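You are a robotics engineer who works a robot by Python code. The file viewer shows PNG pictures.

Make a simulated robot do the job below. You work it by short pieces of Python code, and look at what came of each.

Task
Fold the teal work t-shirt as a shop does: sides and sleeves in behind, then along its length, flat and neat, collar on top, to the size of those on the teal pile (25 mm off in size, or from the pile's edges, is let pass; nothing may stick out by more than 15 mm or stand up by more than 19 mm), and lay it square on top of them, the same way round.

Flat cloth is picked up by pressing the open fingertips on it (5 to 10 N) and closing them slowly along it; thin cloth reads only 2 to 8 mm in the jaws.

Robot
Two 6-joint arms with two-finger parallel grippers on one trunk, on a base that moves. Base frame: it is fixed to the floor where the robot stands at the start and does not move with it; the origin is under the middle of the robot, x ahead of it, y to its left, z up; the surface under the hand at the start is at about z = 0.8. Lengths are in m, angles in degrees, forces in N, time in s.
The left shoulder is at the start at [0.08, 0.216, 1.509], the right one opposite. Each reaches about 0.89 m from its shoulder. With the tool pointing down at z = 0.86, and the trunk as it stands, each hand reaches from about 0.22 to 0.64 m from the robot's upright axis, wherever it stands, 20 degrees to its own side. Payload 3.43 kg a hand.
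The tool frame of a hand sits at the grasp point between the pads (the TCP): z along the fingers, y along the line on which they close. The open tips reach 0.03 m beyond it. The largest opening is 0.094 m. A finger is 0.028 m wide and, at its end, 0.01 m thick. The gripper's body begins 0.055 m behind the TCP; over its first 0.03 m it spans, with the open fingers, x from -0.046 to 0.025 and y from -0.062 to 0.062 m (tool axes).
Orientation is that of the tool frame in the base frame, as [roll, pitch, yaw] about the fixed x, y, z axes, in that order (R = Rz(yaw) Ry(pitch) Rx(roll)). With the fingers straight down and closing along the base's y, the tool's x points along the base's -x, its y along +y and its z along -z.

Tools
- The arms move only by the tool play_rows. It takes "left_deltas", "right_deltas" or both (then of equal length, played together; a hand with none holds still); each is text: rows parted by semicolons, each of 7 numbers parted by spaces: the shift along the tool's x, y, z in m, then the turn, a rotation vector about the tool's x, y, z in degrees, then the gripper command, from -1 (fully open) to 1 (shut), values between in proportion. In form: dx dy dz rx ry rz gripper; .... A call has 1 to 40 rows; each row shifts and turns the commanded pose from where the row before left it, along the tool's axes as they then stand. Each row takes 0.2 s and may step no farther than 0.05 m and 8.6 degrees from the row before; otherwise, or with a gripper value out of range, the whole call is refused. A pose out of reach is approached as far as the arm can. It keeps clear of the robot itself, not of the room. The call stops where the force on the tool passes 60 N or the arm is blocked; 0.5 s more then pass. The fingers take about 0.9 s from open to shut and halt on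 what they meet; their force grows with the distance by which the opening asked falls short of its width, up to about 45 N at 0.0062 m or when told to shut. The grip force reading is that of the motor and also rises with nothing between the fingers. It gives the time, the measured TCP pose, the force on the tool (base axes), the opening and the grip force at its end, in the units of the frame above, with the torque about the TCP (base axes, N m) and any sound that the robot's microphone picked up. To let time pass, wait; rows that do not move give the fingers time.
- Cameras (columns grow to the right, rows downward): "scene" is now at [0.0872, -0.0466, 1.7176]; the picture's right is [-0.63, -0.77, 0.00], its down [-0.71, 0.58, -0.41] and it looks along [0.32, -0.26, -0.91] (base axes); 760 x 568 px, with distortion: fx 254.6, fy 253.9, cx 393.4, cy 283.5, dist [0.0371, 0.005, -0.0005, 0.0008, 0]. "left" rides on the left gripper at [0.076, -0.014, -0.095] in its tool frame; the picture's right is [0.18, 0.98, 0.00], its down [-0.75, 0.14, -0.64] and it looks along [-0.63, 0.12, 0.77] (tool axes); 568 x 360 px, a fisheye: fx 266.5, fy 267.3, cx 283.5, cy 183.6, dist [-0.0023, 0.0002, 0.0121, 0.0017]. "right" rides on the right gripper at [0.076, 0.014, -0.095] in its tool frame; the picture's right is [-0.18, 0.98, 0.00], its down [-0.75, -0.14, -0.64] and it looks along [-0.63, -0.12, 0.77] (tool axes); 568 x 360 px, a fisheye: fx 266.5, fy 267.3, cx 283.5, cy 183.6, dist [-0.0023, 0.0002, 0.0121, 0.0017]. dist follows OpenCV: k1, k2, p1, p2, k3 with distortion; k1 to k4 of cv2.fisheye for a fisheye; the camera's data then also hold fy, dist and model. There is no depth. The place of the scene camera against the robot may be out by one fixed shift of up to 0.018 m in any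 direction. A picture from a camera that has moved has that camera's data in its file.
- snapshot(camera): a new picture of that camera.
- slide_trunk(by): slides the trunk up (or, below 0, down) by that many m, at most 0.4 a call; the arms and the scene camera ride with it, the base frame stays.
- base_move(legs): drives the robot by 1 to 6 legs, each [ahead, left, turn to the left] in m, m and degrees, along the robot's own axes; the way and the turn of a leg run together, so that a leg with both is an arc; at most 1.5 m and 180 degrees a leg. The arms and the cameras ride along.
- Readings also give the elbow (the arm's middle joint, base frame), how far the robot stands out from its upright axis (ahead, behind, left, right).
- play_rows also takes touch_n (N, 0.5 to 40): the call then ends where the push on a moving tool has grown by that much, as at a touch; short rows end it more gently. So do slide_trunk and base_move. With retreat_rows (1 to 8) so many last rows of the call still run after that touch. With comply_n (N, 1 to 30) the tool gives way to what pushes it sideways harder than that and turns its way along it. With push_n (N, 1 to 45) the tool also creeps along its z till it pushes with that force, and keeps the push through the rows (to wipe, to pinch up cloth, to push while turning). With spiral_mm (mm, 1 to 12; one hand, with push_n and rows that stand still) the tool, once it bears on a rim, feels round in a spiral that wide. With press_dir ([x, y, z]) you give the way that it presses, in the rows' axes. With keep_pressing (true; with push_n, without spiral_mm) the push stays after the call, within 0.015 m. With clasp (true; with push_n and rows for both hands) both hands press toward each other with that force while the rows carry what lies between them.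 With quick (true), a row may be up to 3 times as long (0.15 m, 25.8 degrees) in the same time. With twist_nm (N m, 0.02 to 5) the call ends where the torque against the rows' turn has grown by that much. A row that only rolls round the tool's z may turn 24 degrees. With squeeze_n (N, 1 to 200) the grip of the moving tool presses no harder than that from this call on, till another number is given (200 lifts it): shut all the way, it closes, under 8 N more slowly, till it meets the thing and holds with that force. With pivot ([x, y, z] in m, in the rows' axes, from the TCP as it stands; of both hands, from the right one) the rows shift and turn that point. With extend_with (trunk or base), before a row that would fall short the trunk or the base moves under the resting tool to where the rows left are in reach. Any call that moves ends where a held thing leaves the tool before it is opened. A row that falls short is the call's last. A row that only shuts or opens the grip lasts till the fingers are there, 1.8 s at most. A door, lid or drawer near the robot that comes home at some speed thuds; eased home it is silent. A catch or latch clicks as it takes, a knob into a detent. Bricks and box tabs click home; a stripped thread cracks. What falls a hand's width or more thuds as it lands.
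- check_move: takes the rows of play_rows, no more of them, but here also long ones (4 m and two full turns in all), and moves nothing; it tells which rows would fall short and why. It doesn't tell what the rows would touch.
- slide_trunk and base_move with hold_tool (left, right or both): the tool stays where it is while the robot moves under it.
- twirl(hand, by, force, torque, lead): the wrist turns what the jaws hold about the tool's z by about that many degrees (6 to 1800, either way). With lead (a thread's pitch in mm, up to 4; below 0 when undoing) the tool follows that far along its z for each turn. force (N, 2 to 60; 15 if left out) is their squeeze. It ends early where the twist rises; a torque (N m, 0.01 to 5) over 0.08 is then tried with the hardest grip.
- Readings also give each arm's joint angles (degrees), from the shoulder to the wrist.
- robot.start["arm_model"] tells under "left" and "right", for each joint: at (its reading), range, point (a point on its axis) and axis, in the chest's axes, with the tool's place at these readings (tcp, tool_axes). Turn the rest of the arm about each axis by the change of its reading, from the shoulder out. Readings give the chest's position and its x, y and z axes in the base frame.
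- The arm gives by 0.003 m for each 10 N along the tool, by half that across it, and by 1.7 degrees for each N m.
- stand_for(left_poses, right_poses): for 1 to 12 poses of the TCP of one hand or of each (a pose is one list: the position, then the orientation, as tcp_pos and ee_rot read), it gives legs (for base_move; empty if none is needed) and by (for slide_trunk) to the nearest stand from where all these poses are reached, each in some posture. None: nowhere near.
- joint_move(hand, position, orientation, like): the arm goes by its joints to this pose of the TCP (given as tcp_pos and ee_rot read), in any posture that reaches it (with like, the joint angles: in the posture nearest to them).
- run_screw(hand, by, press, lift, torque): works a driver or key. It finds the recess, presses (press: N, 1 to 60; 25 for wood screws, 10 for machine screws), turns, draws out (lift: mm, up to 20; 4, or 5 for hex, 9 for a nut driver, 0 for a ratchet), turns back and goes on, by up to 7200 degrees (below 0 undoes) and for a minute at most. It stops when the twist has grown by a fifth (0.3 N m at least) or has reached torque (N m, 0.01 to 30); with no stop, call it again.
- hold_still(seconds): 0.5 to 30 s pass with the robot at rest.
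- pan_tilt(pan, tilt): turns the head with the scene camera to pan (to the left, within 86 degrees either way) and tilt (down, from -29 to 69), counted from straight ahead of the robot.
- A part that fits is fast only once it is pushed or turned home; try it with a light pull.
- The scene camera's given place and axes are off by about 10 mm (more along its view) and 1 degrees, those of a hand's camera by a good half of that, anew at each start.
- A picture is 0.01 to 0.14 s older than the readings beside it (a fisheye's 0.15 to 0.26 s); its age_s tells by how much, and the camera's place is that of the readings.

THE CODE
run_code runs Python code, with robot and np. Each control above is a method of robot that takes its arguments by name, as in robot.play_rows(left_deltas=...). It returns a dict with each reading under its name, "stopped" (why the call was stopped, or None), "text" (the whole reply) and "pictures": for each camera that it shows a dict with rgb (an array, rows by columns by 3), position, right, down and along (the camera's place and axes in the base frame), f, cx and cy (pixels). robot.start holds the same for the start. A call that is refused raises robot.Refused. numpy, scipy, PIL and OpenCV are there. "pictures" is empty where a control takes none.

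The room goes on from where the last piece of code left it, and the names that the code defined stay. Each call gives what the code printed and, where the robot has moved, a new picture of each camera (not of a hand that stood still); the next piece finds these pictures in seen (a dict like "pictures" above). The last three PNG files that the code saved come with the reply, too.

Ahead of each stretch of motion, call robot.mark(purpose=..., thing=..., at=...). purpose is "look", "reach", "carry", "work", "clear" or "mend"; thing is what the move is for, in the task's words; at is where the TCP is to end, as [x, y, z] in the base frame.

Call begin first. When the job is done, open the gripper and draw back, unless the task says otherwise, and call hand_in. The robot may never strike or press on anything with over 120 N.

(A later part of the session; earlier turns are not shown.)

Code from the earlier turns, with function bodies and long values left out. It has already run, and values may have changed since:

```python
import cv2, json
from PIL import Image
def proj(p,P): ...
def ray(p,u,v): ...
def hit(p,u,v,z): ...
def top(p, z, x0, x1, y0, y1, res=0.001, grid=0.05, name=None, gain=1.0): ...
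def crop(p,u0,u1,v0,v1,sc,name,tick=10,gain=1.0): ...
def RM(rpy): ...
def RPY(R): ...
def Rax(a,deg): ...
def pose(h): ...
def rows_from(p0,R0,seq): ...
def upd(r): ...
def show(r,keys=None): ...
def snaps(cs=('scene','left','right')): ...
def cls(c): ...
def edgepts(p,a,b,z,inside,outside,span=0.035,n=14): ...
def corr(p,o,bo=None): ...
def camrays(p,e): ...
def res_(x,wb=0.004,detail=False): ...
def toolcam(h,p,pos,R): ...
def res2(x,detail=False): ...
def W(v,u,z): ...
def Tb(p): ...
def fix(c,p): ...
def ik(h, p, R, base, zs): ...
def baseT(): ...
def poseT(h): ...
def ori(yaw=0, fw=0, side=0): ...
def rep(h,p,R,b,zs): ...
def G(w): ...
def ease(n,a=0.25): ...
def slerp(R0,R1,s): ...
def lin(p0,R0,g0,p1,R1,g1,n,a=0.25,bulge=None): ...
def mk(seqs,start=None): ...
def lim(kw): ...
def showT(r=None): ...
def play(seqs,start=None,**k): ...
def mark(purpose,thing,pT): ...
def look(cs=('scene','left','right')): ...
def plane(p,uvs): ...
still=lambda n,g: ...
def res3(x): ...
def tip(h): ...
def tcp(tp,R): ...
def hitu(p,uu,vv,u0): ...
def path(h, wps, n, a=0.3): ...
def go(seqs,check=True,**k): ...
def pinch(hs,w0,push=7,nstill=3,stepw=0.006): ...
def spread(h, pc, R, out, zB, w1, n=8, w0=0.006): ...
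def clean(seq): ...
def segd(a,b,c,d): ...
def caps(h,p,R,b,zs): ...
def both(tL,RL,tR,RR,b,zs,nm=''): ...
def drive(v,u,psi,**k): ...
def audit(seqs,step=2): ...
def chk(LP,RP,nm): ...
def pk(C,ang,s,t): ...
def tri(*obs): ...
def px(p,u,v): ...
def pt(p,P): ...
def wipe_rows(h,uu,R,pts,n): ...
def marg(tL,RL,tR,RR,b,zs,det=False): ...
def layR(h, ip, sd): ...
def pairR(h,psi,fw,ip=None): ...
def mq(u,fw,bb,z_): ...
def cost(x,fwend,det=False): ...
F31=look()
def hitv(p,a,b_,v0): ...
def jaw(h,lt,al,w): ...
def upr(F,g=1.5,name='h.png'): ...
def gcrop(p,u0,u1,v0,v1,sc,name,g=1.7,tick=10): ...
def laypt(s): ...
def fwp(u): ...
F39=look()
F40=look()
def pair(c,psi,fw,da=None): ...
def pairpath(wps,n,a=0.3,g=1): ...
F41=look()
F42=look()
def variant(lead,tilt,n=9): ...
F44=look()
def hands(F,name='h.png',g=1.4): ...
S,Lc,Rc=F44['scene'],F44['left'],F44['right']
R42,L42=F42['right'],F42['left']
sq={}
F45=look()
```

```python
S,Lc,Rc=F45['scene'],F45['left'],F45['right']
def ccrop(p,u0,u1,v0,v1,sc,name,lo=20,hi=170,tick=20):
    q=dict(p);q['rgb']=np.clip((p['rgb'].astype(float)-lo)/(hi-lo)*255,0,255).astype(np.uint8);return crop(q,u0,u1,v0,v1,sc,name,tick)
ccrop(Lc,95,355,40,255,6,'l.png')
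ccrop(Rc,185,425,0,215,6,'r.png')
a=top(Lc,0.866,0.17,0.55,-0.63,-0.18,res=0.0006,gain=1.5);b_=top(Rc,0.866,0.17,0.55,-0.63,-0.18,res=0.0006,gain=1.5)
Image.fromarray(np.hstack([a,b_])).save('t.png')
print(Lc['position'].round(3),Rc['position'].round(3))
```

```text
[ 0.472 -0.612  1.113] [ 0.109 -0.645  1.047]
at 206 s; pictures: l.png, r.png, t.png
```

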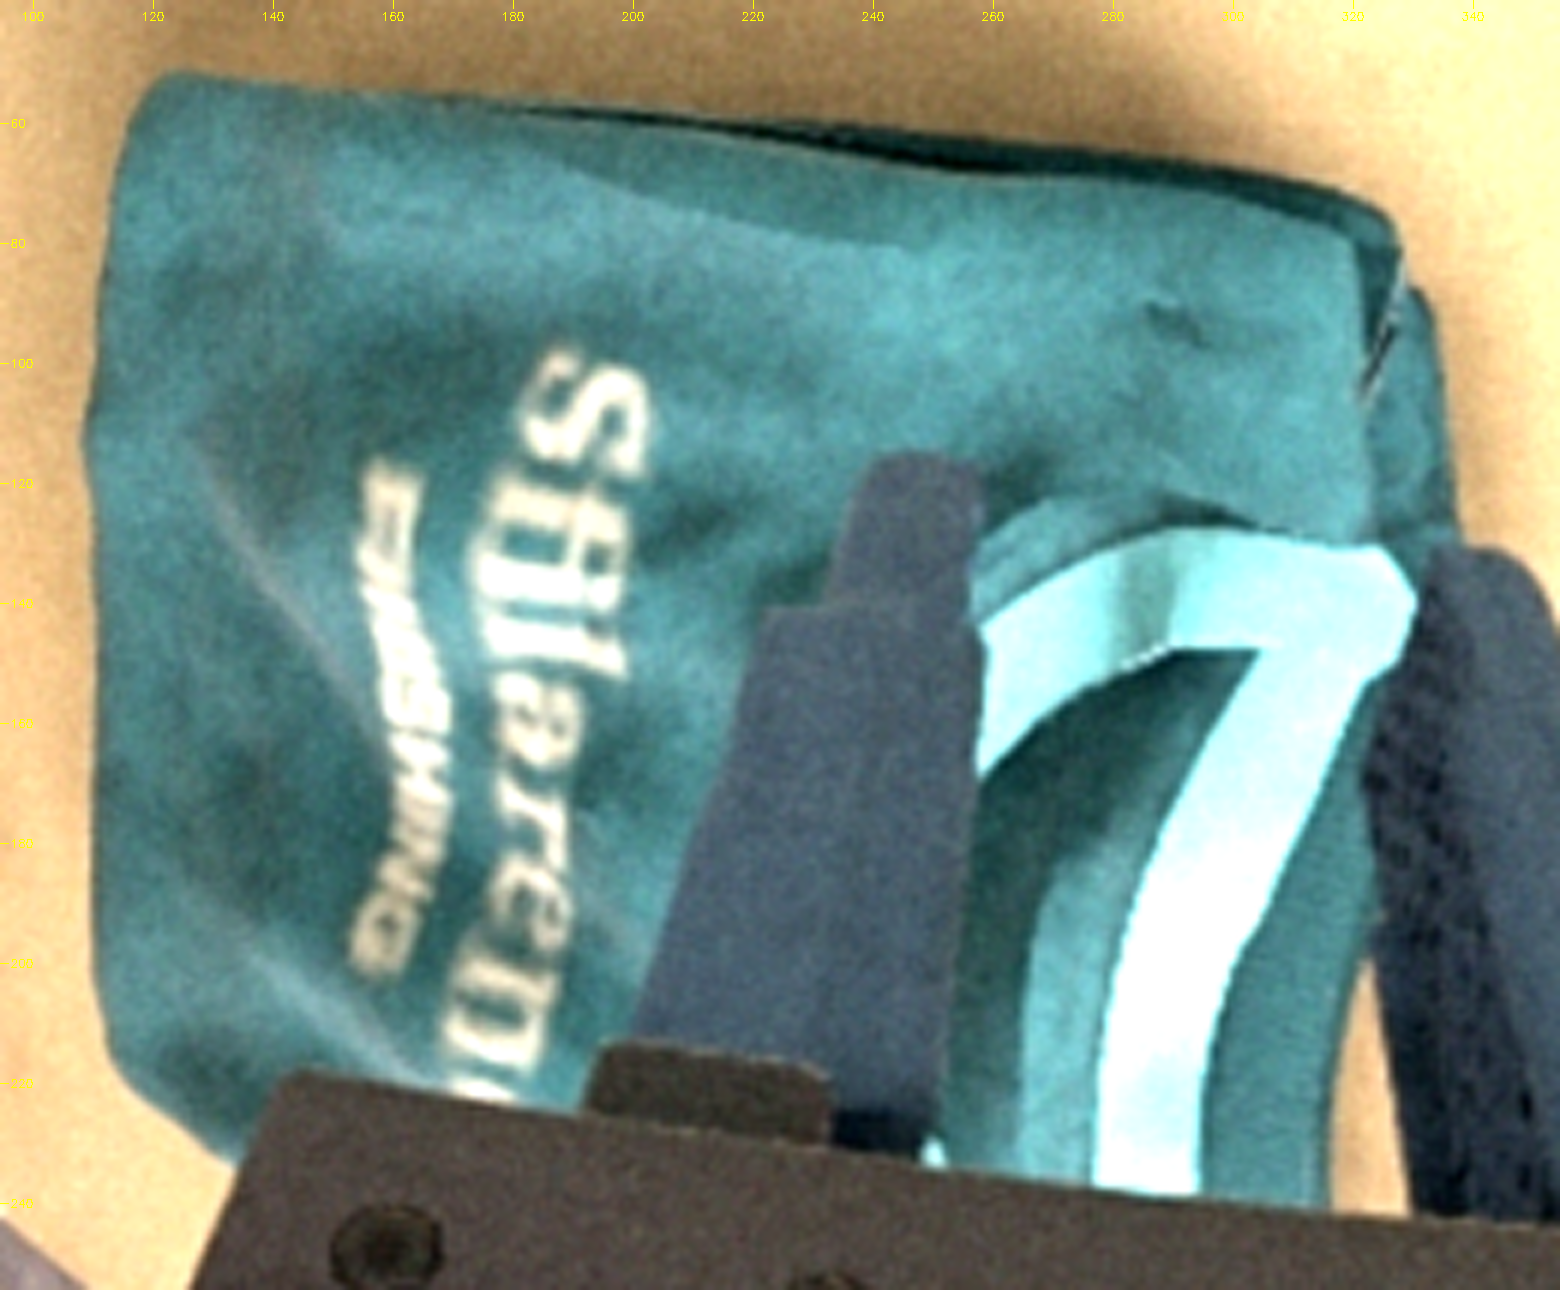

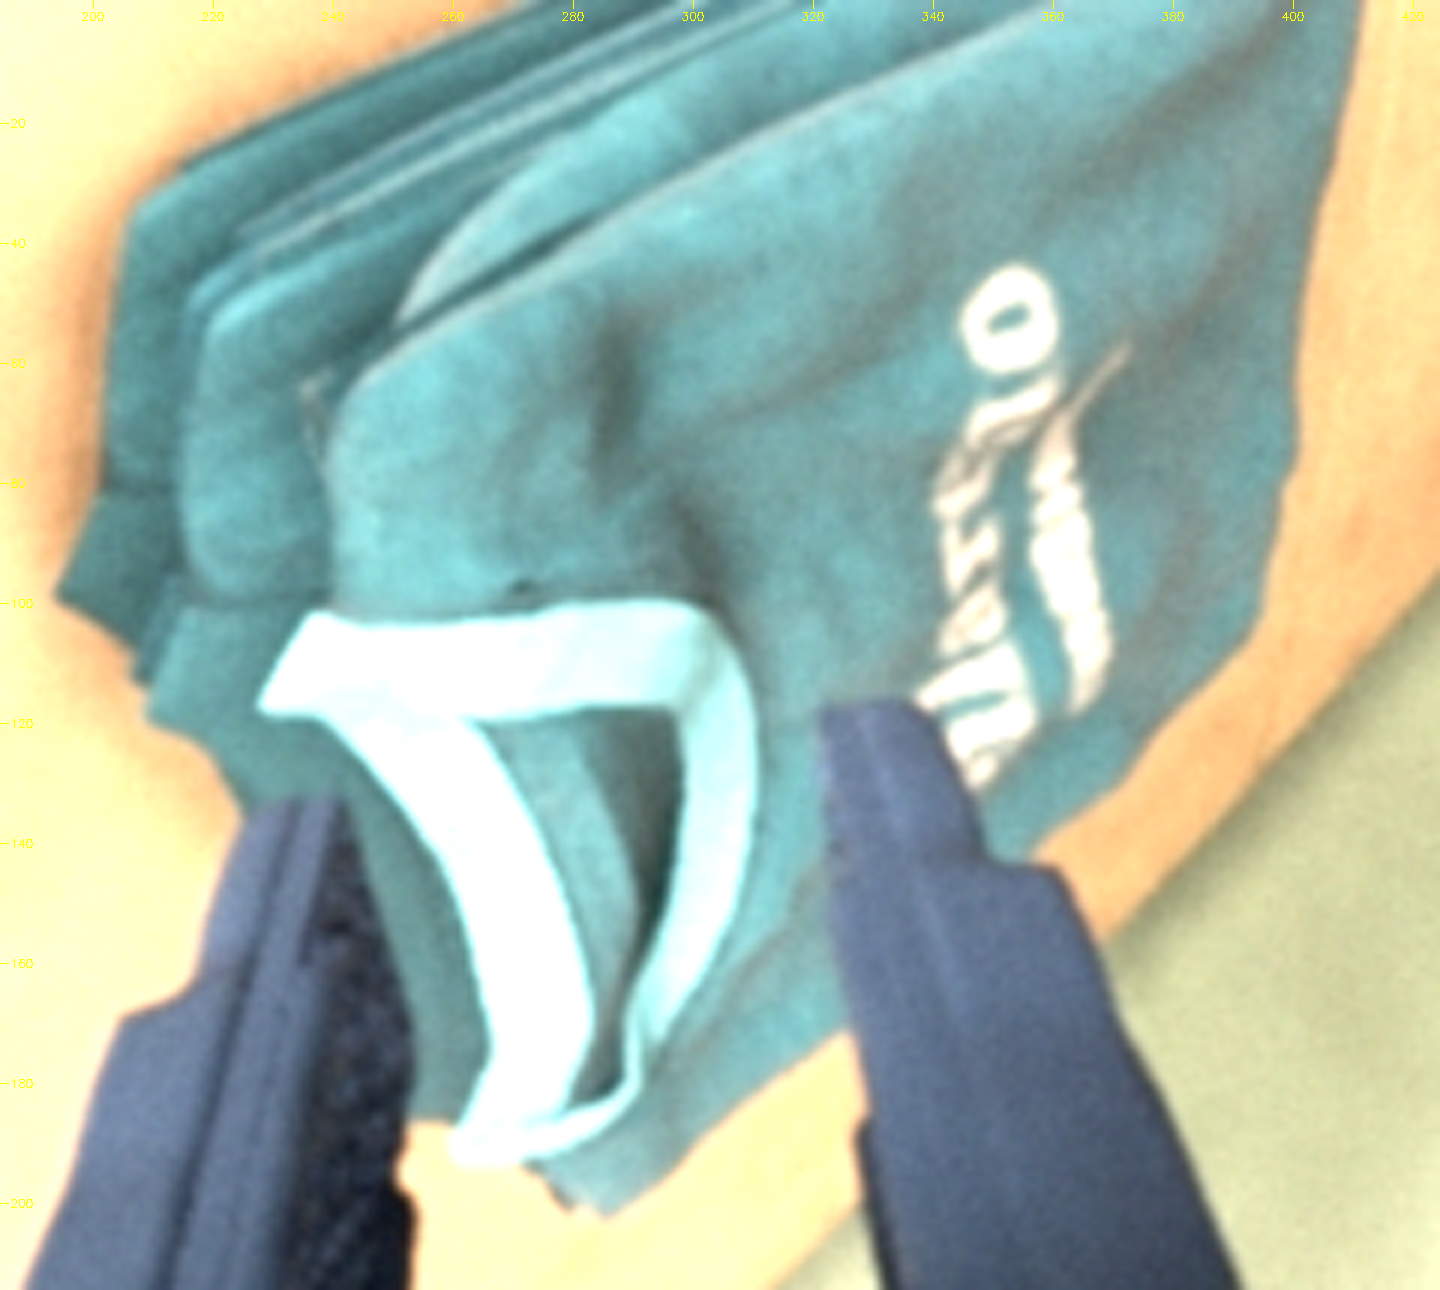

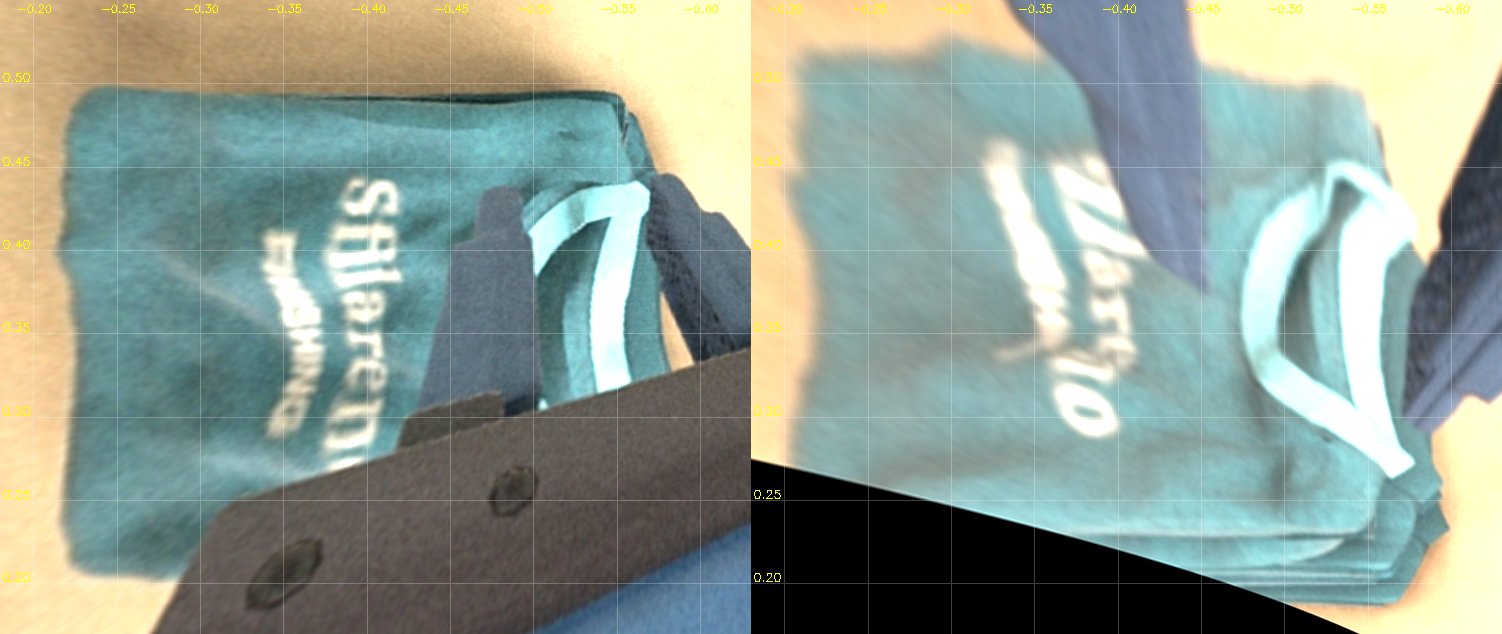

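```python
ccrop(Lc,140,215,90,230,10,'l.png',40,230,10)
ccrop(Rc,325,385,35,140,12,'r.png',40,230,10)
print('collar tip far',tri(px(Lc,330,140),px(Rc,260,191)))
print('collar inner far corner',tri(px(Lc,304,148),px(Rc,278,185)))
print('collar kink far outer',tri(px(Lc,291,127.5),px(Rc,290,183)))
print('sh far',tri(px(Lc,319,80),px(Rc,285,202)))
print('collar tip near',tri(px(S,350.5,294),px(Rc,228,118)))
print('fold far',tri(px(Lc,120,53),px(S,231,309)))
print('S letter',tri(px(Lc,192,108),px(S,285.5,290)))
```

```text
collar tip far (array([ 0.4331, -0.5704,  0.8537]), [0.0034, 0.0034])
collar inner far corner (array([ 0.4219, -0.5504,  0.8727]), [0.0026, 0.0026])
collar kink far outer (array([ 0.4378, -0.5329,  0.8746]), [0.0014, 0.0014])
sh far (array([ 0.4874, -0.5471,  0.8675]), [0.0009, 0.0009])
collar tip near (array([ 0.276 , -0.5776,  0.8645]), [0.0009, 0.0009])
fold far (array([ 0.4951, -0.2467,  0.8751]), [0.0003, 0.0003])
S letter (array([ 0.4339, -0.4164,  0.8811]), [0.0016, 0.0016])
at 206 s; pictures: l.png, r.png
```

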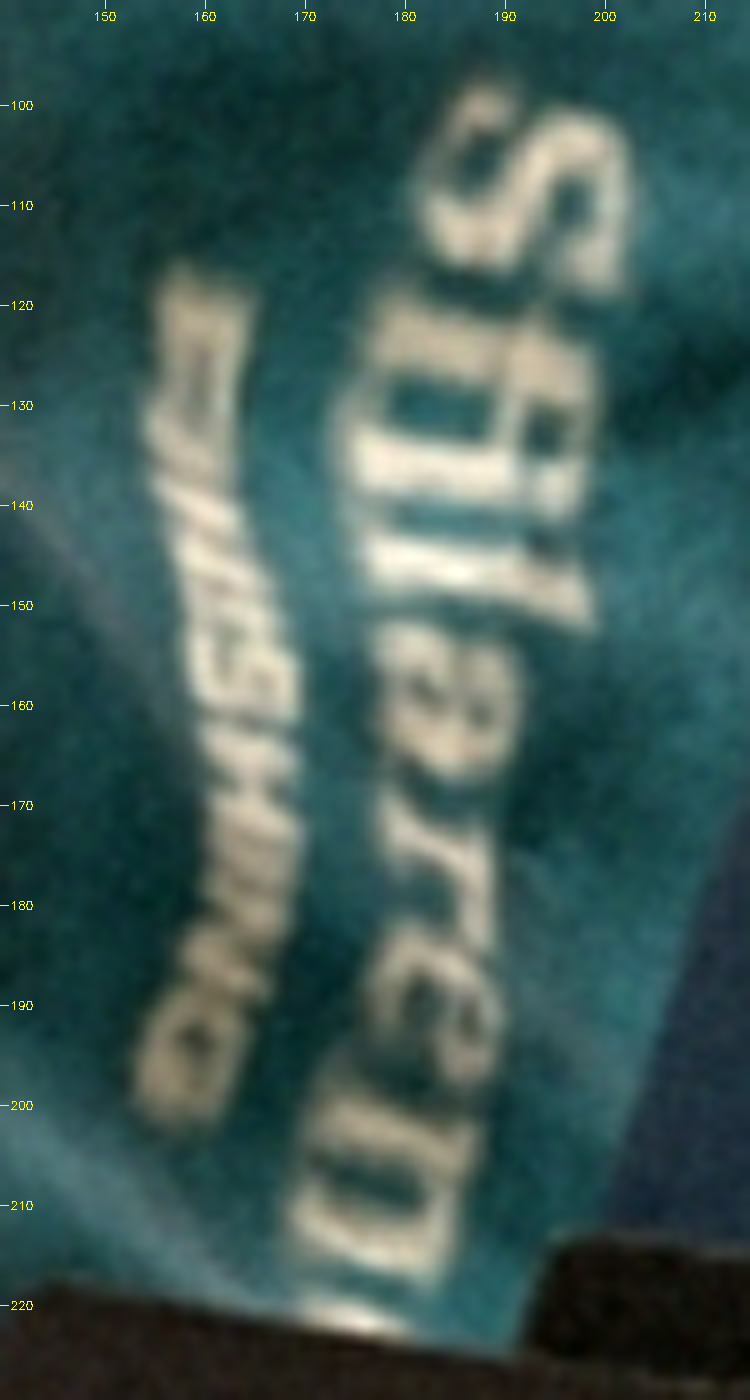

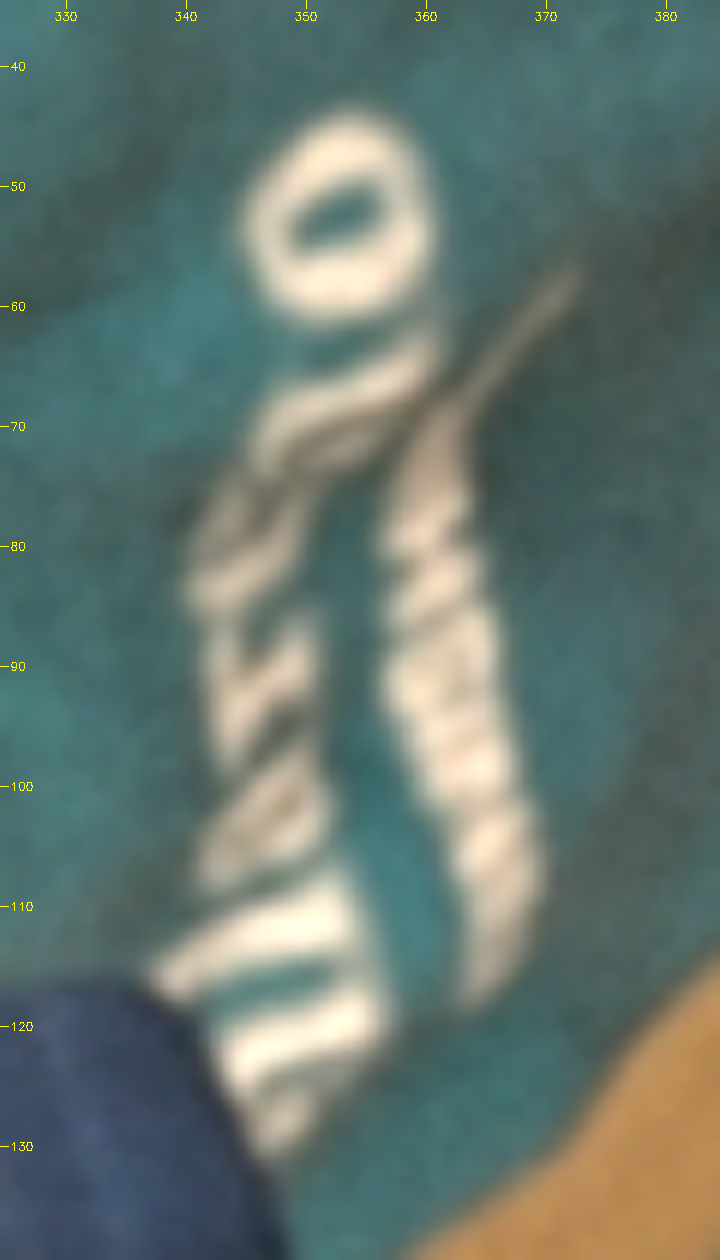

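```python
for nm,l,r_ in(('l top',(198,151),(338,116)),('l base',(176.5,146),(353,109)),('i base',(175,135),(356,119)),('a',(184.5,160),(347,102.5)),('r',(183,173),(346,92)),('n leg2',(177,213),(354,66)),('o near',(175,221.5),(352.5,59)),('F',(160,119),(364.5,117)),('N1',(160,140),(364,99)),('S',(163.5,156),(361,89)),('H',(164.5,168),(360.5,80)),('G end',(156,202),(372.5,57))):
    print(nm,tri(px(Lc,*l),px(Rc,*r_)))
print('collar front mid',tri(px(Lc,257,158),px(Rc,303,158)))
```

```text
l top (array([ 0.3861, -0.4259,  0.8744]), [0.0, 0.0])
l base (array([ 0.3868, -0.3986,  0.8821]), [0.0004, 0.0004])
i base (array([ 0.4016, -0.4009,  0.8897]), [0.0001, 0.0001])
a (array([ 0.3707, -0.4079,  0.8766]), [0.0001, 0.0001])
r (array([ 0.353 , -0.4062,  0.8742]), [0.0008, 0.0008])
n leg2 (array([ 0.3022, -0.4085,  0.8863]), [0.0004, 0.0004])
o near (array([ 0.2906, -0.4091,  0.887 ]), [0.002, 0.002])
F (array([ 0.416 , -0.3751,  0.8904]), [0.001, 0.001])
N1 (array([ 0.3874, -0.368 ,  0.8814]), [0.0005, 0.0005])
S (array([ 0.3668, -0.3724,  0.8772]), [0.0006, 0.0006])
H (array([ 0.3502, -0.3731,  0.8754]), [0.0002, 0.0002])
G end (array([ 0.3048, -0.3713,  0.8897]), [0.001, 0.001])
collar front mid (array([ 0.4006, -0.506 ,  0.8796]), [0.0012, 0.0012])
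at 206 s; pictures: none, as the robot has not moved
```

```python
def sweep(pa,pb,v0,v1,u0,u1,zs_,res=0.001,pr=True):
    out=[]
    for z in zs_:
        a=top(pa,z,v0,v1,u0,u1,res,0).astype(float).mean(2);b_=top(pb,z,v0,v1,u0,u1,res,0).astype(float).mean(2)
        a=cv2.GaussianBlur(a,(0,0),1.5);b_=cv2.GaussianBlur(b_,(0,0),1.5)
        a-=a.mean();b_-=b_.mean();out.append((a*b_).sum()/np.sqrt((a*a).sum()*(b_*b_).sum()+1e-9))
    i=int(np.argmax(out));return round(float(zs_[i]),4),round(out[i],2)
zz=np.arange(0.825,0.875,0.001)
for nm,box in(('S',(0.42,0.465,-0.455,-0.40)),('mid',(0.34,0.40,-0.455,-0.41)),('no',(0.27,0.33,-0.455,-0.40))):
    print(nm,'R40-S39',sweep(F40['right'],F39['scene'],*box,zz),'R40-S31',sweep(F40['right'],F31['scene'],*box,zz),'R40-R41',sweep(F40['right'],F41['right'],*box,zz),'S40-S31',sweep(F40['scene'],F31['scene'],*box,zz),'S39-S31',sweep(F39['scene'],F31['scene'],*box,zz))
print('S letter',tri(px(F40['left'],329,130),px(F40['right'],226,77),px(F40['scene'],385,231.5)))
print('o letter',tri(px(F40['scene'],408,256.5),px(F41['right'],209,43)))
print(F44['right']['position'],F44['left']['position'])
```

```text
S R40-S39 (0.842, np.float64(0.95)) R40-S31 (0.849, np.float64(0.91)) R40-R41 (0.852, np.float64(0.96)) S40-S31 (0.851, np.float64(0.51)) S39-S31 (0.851, np.float64(0.96))
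mid R40-S39 (0.842, np.float64(0.94)) R40-S31 (0.849, np.float64(0.89)) R40-R41 (0.85, np.float64(0.98)) S40-S31 (0.848, np.float64(0.89)) S39-S31 (0.851, np.float64(0.94))
no R40-S39 (0.845, np.float64(0.81)) R40-S31 (0.85, np.float64(0.86)) R40-R41 (0.854, np.float64(0.95)) S40-S31 (0.848, np.float64(0.94)) S39-S31 (0.853, np.float64(0.93))
S letter (array([ 0.4374, -0.4211,  0.8495]), [0.0041, 0.0043, 0.0063])
o letter (array([ 0.2654, -0.405 ,  0.8827]), [0.0005, 0.0005])
[ 0.1498453  -0.56302198  0.94852695] [ 0.49745329 -0.56611869  1.01373322]
at 206 s; pictures: none, as the robot has not moved
```

```python
b,zs=baseT()
for ub in(-0.08,-0.11,-0.14,-0.17):
    for ip in(4,10):
        print(ub,ip,[marg([0.465,u,0.865],pairR('left',-90,0,ip),[0.255,u,0.865],pairR('right',-90,0,ip),(-0.205,ub,-43),zs,True)[:2] for u in(-0.30,-0.36,-0.44)])
```

```text
-0.08 4 [[(3.3, 'Lreach'), (7.5, 'Rreach')], [(-4.5, 'Lreach'), (6.6, 'Rreach')], [(-16.2, 'Lreach'), (3.3, 'Rreach')]]
-0.08 10 [[(6.9, 'Lreach'), (12.0, 'Rreach')], [(-1.0, 'Lreach'), (11.1, 'Rreach')], [(-13.0, 'Lreach'), (7.7, 'Rreach')]]
-0.11 4 [[(6.8, 'Lreach'), (7.4, 'Rreach')], [(-0.5, 'Lreach'), (7.2, 'Rreach')], [(-11.6, 'Lreach'), (4.8, 'Rreach')]]
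-0.11 10 [[(9.5, 'RJ1'), (9.8, 'gap')], [(3.1, 'Lreach'), (11.7, 'Rreach')], [(-8.3, 'Lreach'), (9.3, 'Rreach')]]
-0.14 4 [[(6.4, 'RJ1'), (6.9, 'gap')], [(3.3, 'Lreach'), (7.5, 'Rreach')], [(-7.3, 'Lreach'), (6.0, 'Rreach')]]
-0.14 10 [[(6.2, 'RJ1'), (7.3, 'gap')], [(6.9, 'Lreach'), (12.0, 'Rreach')], [(-3.9, 'Lreach'), (10.5, 'Rreach')]]
-0.17 4 [[(3.2, 'RJ1'), (4.3, 'gap')], [(6.8, 'Lreach'), (7.4, 'Rreach')], [(-3.1, 'Lreach'), (6.8, 'Rreach')]]
-0.17 10 [[(2.8, 'RJ1'), (4.8, 'gap')], [(9.5, 'RJ1'), (9.8, 'gap')], [(0.4, 'Lreach'), (11.3, 'Rreach')]]
at 206 s; pictures: none, as the robot has not moved
```

```python
mark('reach','side edges of the folded teal t-shirt',(0.36,-0.36,0.95))
r=drive(-0.207,-0.155,-43)
F46=look()
RLs,RRs=pairR('left',-90,0,6),pairR('right',-90,0,6)
WP={'left':[((0.463,-0.36,0.915),RLs,G(0.07))],'right':[((0.256,-0.36,0.915),RRs,G(0.07))]}
sq={h:path(h,WP[h],9,0.35) for h in WP}
audit(sq,4)
r=go(sq)
F47=look()
hands(F46,'h0.png');hands(F47)
ccrop(F47['scene'],290,450,220,350,8,'s.png',20,200,10)
```

```text
stopped: None  t= 208.9
left T [ 0.429  -0.3735  1.    ] z-axis [ 0.331  0.418 -0.846] F [-2.5  0.5 -0.7] w 0.0398 gf 0.0 q [-5.3, 33.0, 0.0, 60.9, -32.2, -98.6, -138.5]
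right T [ 0.2056 -0.4037  0.9935] z-axis [ 0.327  0.613 -0.719] F [-1.6  1.8 -2.9] w 0.0398 gf 0.1 q [-22.4, 17.8, 0.0, 79.2, 43.6, -89.9, -12.0]
base [ -0.209  -0.153 -43.061] 1.4726
row 9      L[   8   32   59   -3  -85 -145] 0.629 | R[-44  29  62   0 -86   0] 0.620 | gap 0.042 fore-wr body 0.081
row 5      L[   2   32   62  -16  -92 -141] 0.621 | R[-35  23  75 -18 -88   5] 0.585 | gap 0.077 fore-bar body 0.092
row 1      L[  -5   33   61  -31  -98 -139] 0.624 | R[-23  18  79 -42 -90  12] 0.572 | gap 0.070 fore-bar body 0.106
left_deltas 9 max step 0.010 m 4.3 deg
right_deltas 9 max step 0.012 m 6.2 deg
stopped: None  t= 211.1
left T [ 0.4597 -0.3612  0.9448] z-axis [ 0.103 -0.    -0.995] F [-1.3 -1.   1.5] w 0.069 gf 0.1 q [8.1, 31.5, 0.0, 59.0, -3.4, -85.6, -145.1]
right T [ 0.2524 -0.3613  0.9447] z-axis [ 0.105 -0.003 -0.995] F [1.4 1.1 0.3] w 0.0688 gf 0.0 q [-43.8, 29.4, 0.0, 62.6, -0.2, -86.0, 0.6]
base [ -0.209  -0.155 -43.085] 1.4725
at 211 s; pictures: scene, right, left, h0.png, h.png, s.png
```

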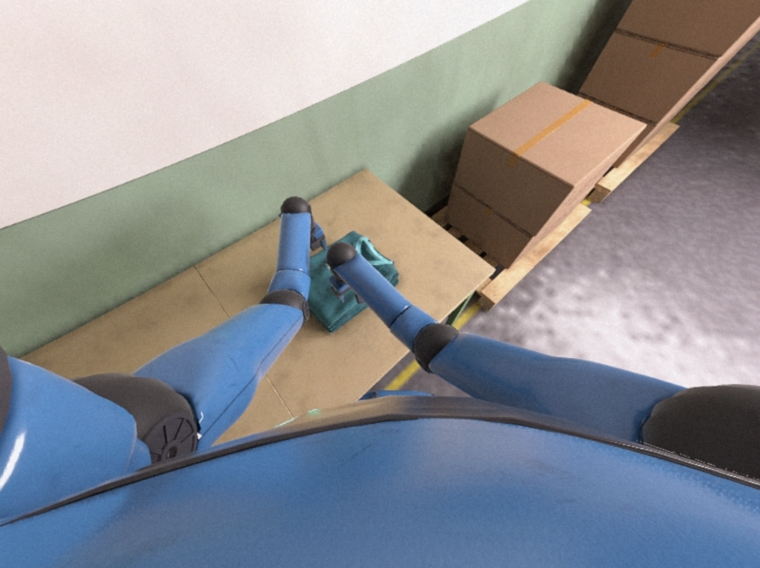

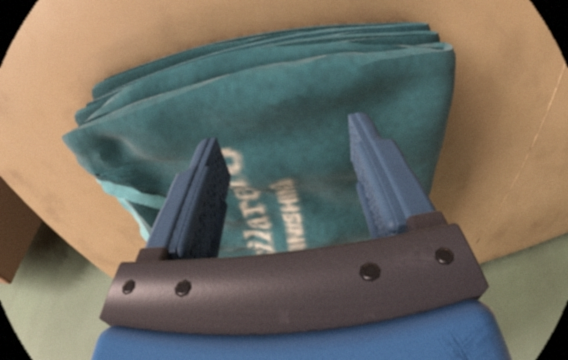

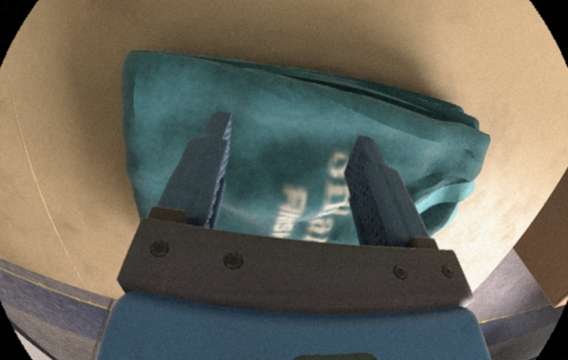

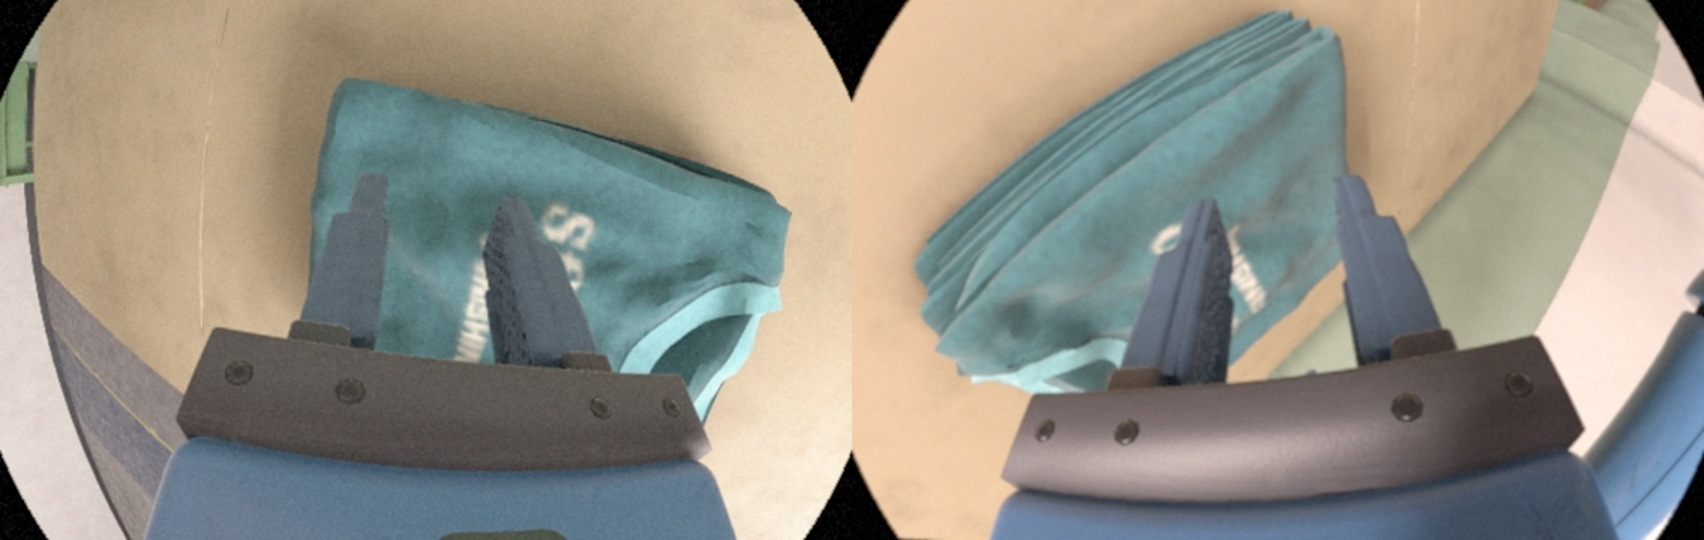

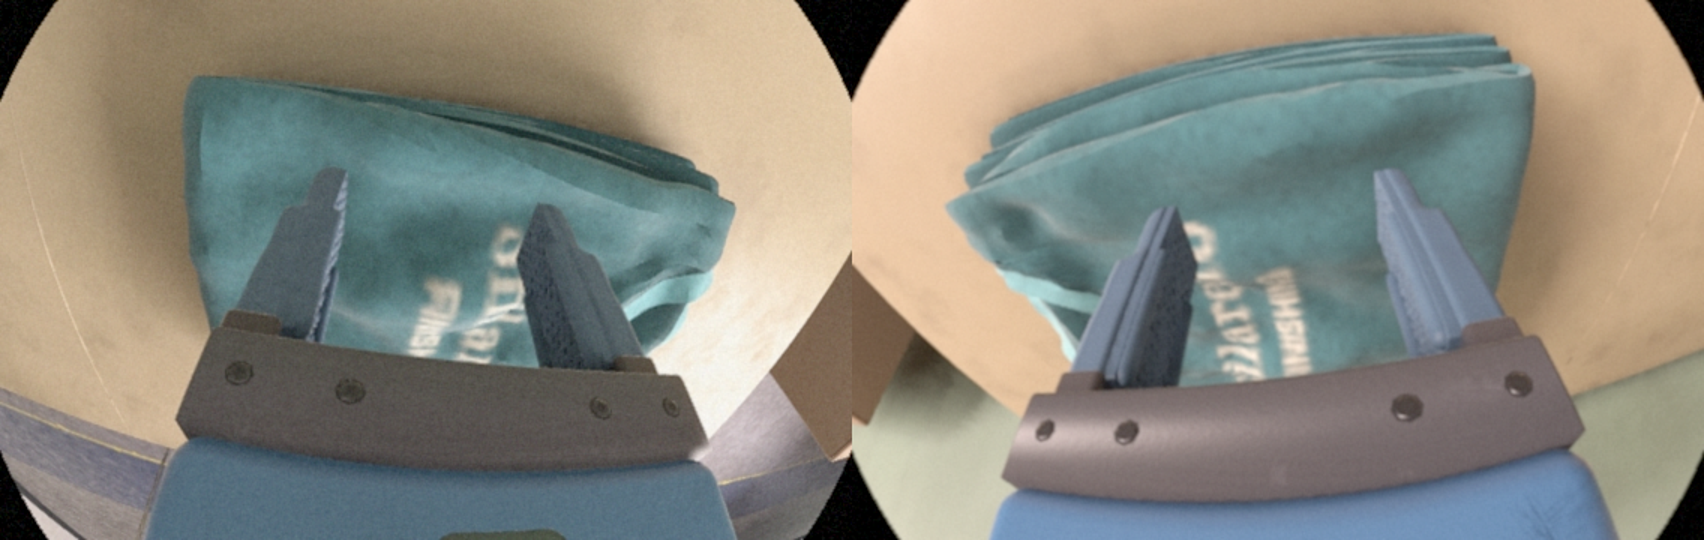

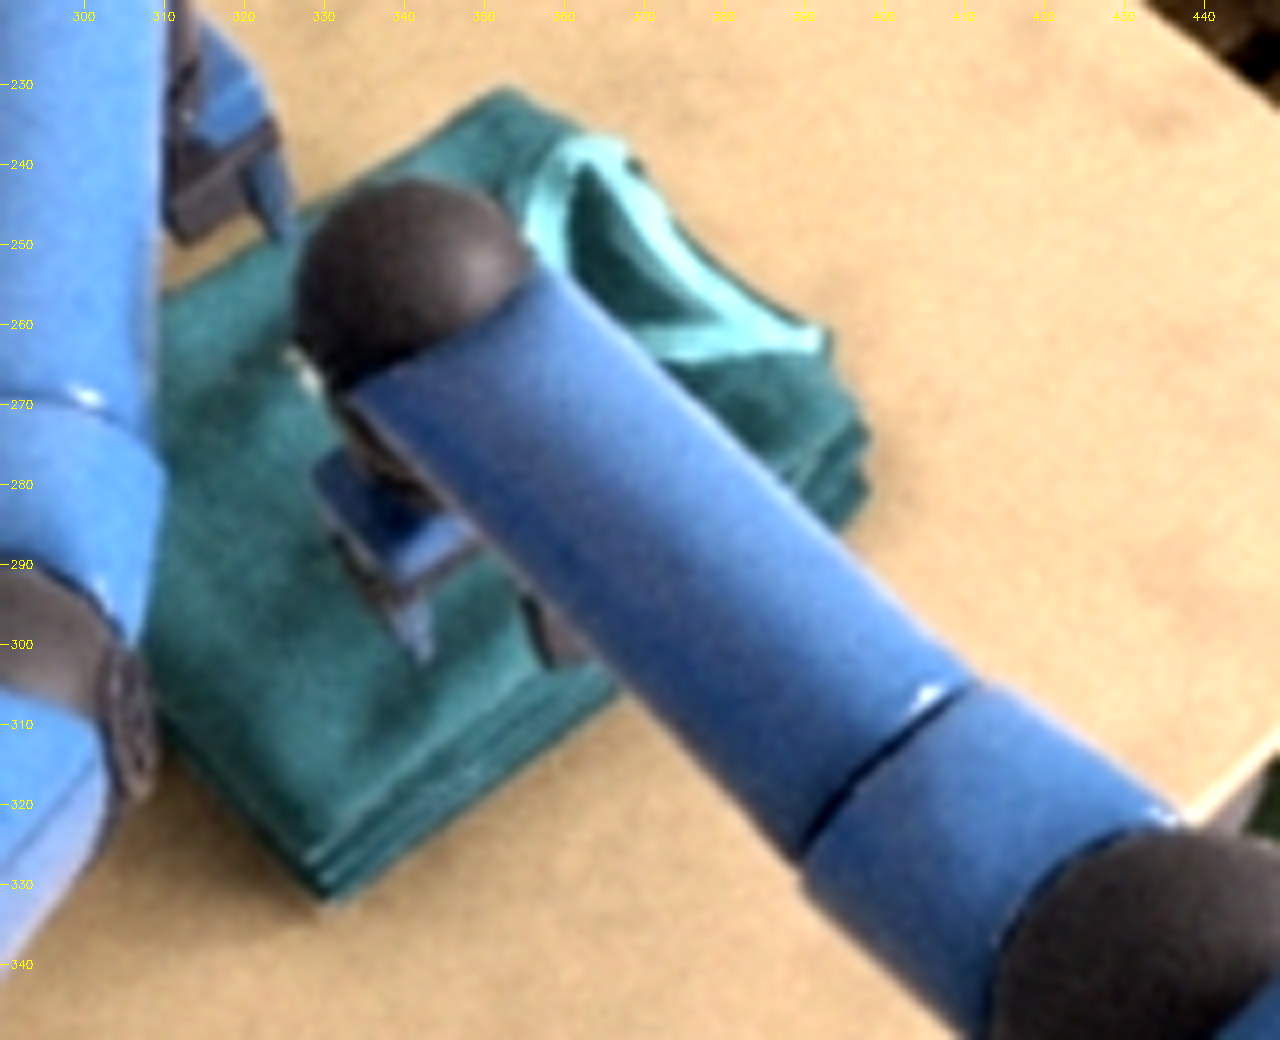

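```python
def tealmask(p):
    im=cv2.GaussianBlur(p['rgb'].astype(np.float32),(0,0),1.2);r_,g,b_=im[...,0],im[...,1],im[...,2]
    m=((g>r_*1.12)&(g>b_*0.90))|((r_>150)&(g>140)&(b_>r_*0.82)&(g>b_*0.97))
    m=cv2.morphologyEx(m.astype(np.uint8),cv2.MORPH_CLOSE,np.ones((5,5),np.uint8))
    return cv2.erode(m,np.ones((3,3),np.uint8)).astype(np.float32)
def hmap(pairs,v0=0.21,v1=0.51,u0=-0.60,u1=-0.21,res=0.0015,zs_=np.arange(0.85,0.905,0.0015),win=7):
    xs=np.arange(v1,v0,-res);ys=np.arange(u1,u0,-res);X,Y=np.meshgrid(xs,ys,indexing='ij')
    pics={id(p):p for pr in pairs for p in pr};G_={k:np.log(p['rgb'].astype(np.float32).mean(2)+8) for k,p in pics.items()};M_={k:tealmask(p) for k,p in pics.items()}
    sc=[];gb=lambda a,s:cv2.GaussianBlur(a,(0,0),s)
    for z in zs_:
        W_={}
        for k,p in pics.items():
            uv=proj(p,np.stack([X,Y,np.full_like(X,z)],-1)).astype(np.float32)
            a=cv2.remap(G_[k],uv[...,0],uv[...,1],cv2.INTER_LINEAR);m=cv2.remap(M_[k],uv[...,0],uv[...,1],cv2.INTER_LINEAR)>0.99;m=m.astype(np.float32)
            h=gb(a*m,1.2)/(gb(m,1.2)+1e-6)-gb(a*m,4)/(gb(m,4)+1e-6);h=np.clip(h,-0.05,0.05)*m;W_[k]=(h,m)
        s=0;n=0
        for pa,pb in pairs:
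            (a,ma),(b_,mb)=W_[id(pa)],W_[id(pb)];m=ma*mb;w=gb(m,win)
            c=gb(a*b_*m,win)/np.sqrt(gb(a*a*m,win)*gb(b_*b_*m,win)+1e-12);s=s+c*w*(w>0.3);n=n+w*(w>0.3)
        sc.append(s/(n+0.3))
    sc=np.array(sc);return xs,ys,zs_[sc.argmax(0)],sc.max(0)
def showh(xs,ys,Z,C,name,thr=0.3):
    im=cv2.applyColorMap(np.clip((Z-0.855)/0.045*255,0,255).astype(np.uint8),cv2.COLORMAP_JET)[...,::-1].copy();im[C<thr]=60
    im=cv2.resize(im,None,fx=4,fy=4,interpolation=cv2.INTER_NEAREST)
    for i in range(8,len(xs),14):
        for j in range(8,len(ys),17):
            if C[i,j]>thr: cv2.putText(im,'%d'%round((Z[i,j]-0.8)*1000),(j*4-10,i*4+4),0,0.45,(0,0,0),1)
    for i in range(0,len(xs),20): cv2.putText(im,'%.2f'%xs[i],(0,i*4+10),0,0.4,(255,255,255),1)
    for j in range(20,len(ys),20): cv2.putText(im,'%.2f'%ys[j],(j*4-15,im.shape[0]-4),0,0.4,(255,255,255),1)
    Image.fromarray(im).save(name)
prs=[(F45['left'],F46['left']),(F46['left'],F47['left']),(F45['left'],F47['left']),(F45['right'],F46['right']),(F46['right'],F47['right']),(F45['right'],F47['right'])]
H1=hmap(prs);showh(*H1,'hm.png')
Z,C=H1[2],H1[3];print(np.percentile(Z[C>0.35],[5,25,50,75,95,99]),(C>0.35).mean())
```

```text
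[0.868  0.874  0.8785 0.8845 0.8935 0.898 ] 0.5970340604668963
at 211 s; pictures: hm.png
```

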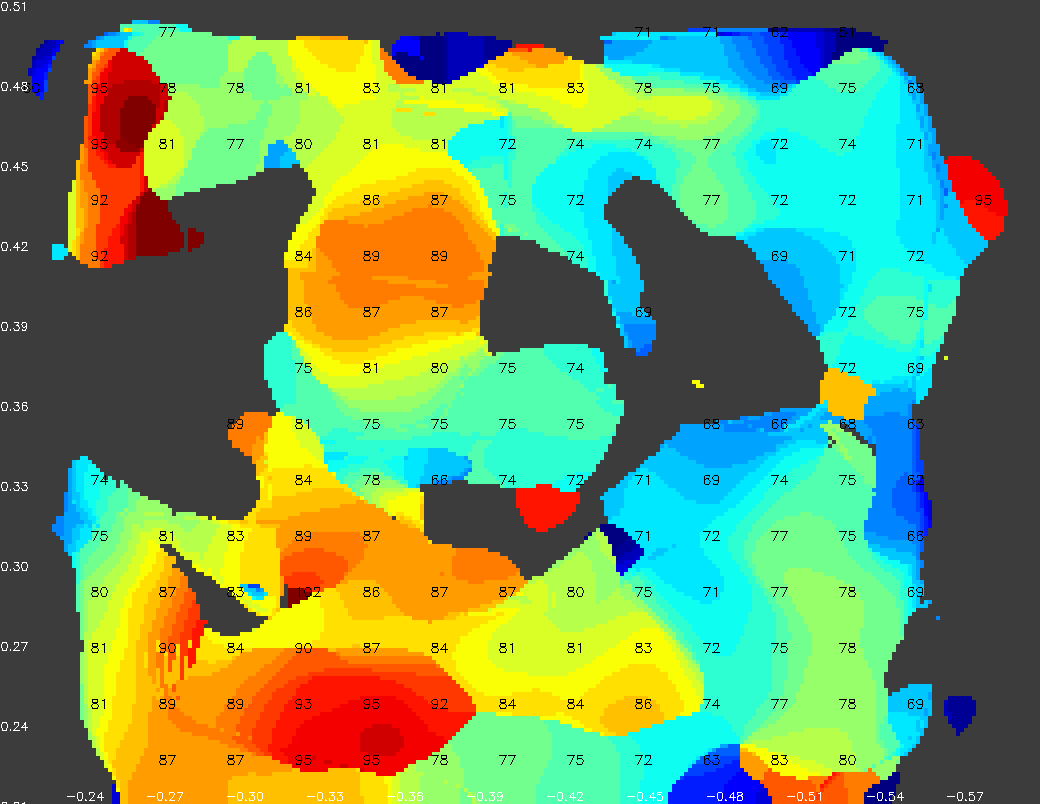

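```python
mark('work','folded teal t-shirt (smooth it flat)',(0.36,-0.36,0.894))
WP={'left':[((0.459,-0.36,0.865),RLs,G(0.07))],'right':[((0.258,-0.36,0.865),RRs,G(0.07))]}
sq={h:path(h,WP[h],6,0.4) for h in WP}
for h in sq: sq[h]+=[sq[h][-1]]*2
r=go(sq)
F48=look();hands(F48)
```

```text
left_deltas 8 max step 0.012 m 0.1 deg
right_deltas 8 max step 0.012 m 0.0 deg
stopped: None  t= 212.8
left T [ 0.4559 -0.3599  0.8953] z-axis [ 0.103  0.002 -0.995] F [-1.6 -1.3  0.2] w 0.069 gf 0.0 q [7.9, 33.1, 0.0, 47.2, -3.6, -75.6, -143.8]
right T [ 0.2555 -0.3594  0.8952] z-axis [ 0.105 -0.002 -0.995] F [1.  0.1 0.9] w 0.0688 gf 0.0 q [-43.9, 32.1, 0.0, 48.9, -0.2, -75.0, 0.8]
base [ -0.209  -0.155 -43.077] 1.4726
at 213 s; pictures: scene, right, left, h.png
```

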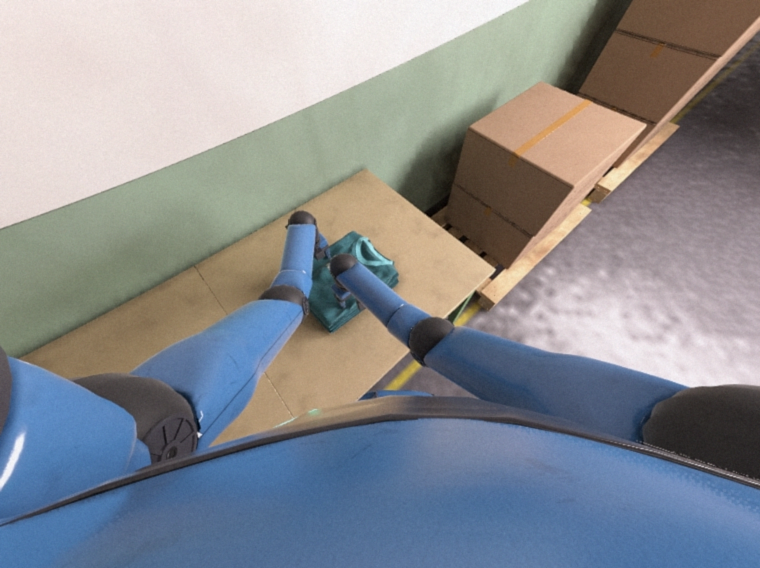

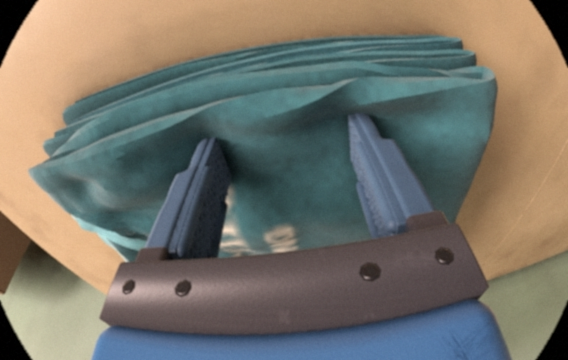

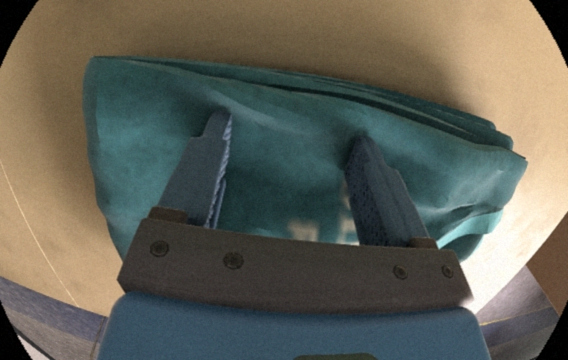

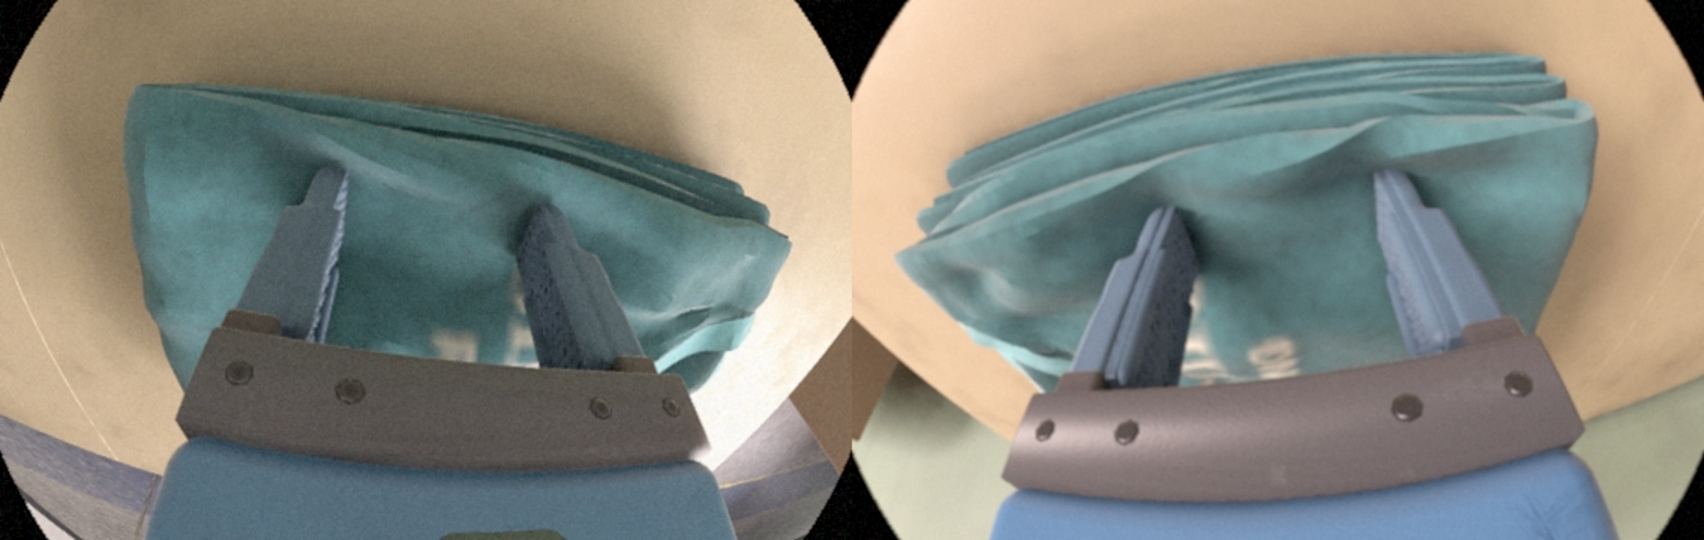

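```python
sq={}
for h,R,s_ in(('left',RLs,1),('right',RRs,-1)):
    t_=tip(h); g=G(0.07)
    sq[h]=[(tcp([t_[0]+s_*dv,t_[1],z],R),R,g) for dv,z in((0,0.8625),(0.0005,0.8605),(0.002,0.860),(0.0045,0.860),(0.0065,0.860),(0.007,0.860),(0.007,0.860))]
r=go(sq)
F49=look();hands(F49)
```

```text
left_deltas 7 max step 0.003 m 0.3 deg
right_deltas 7 max step 0.003 m 0.1 deg
stopped: None  t= 214.3
left T [ 0.4624 -0.36    0.8899] z-axis [ 0.108 -0.006 -0.994] F [-2.5 -0.3  1.5] w 0.069 gf 0.0 q [8.4, 34.5, 0.0, 43.7, -3.5, -72.9, -144.6]
right T [ 0.2491 -0.3602  0.89  ] z-axis [ 0.105  0.007 -0.994] F [ 1.9 -0.1  1. ] w 0.0688 gf 0.1 q [-43.7, 30.8, 0.0, 50.2, 0.3, -75.0, 0.5]
base [ -0.209  -0.155 -43.077] 1.4725
at 216 s; pictures: scene, right, left, h.png
```

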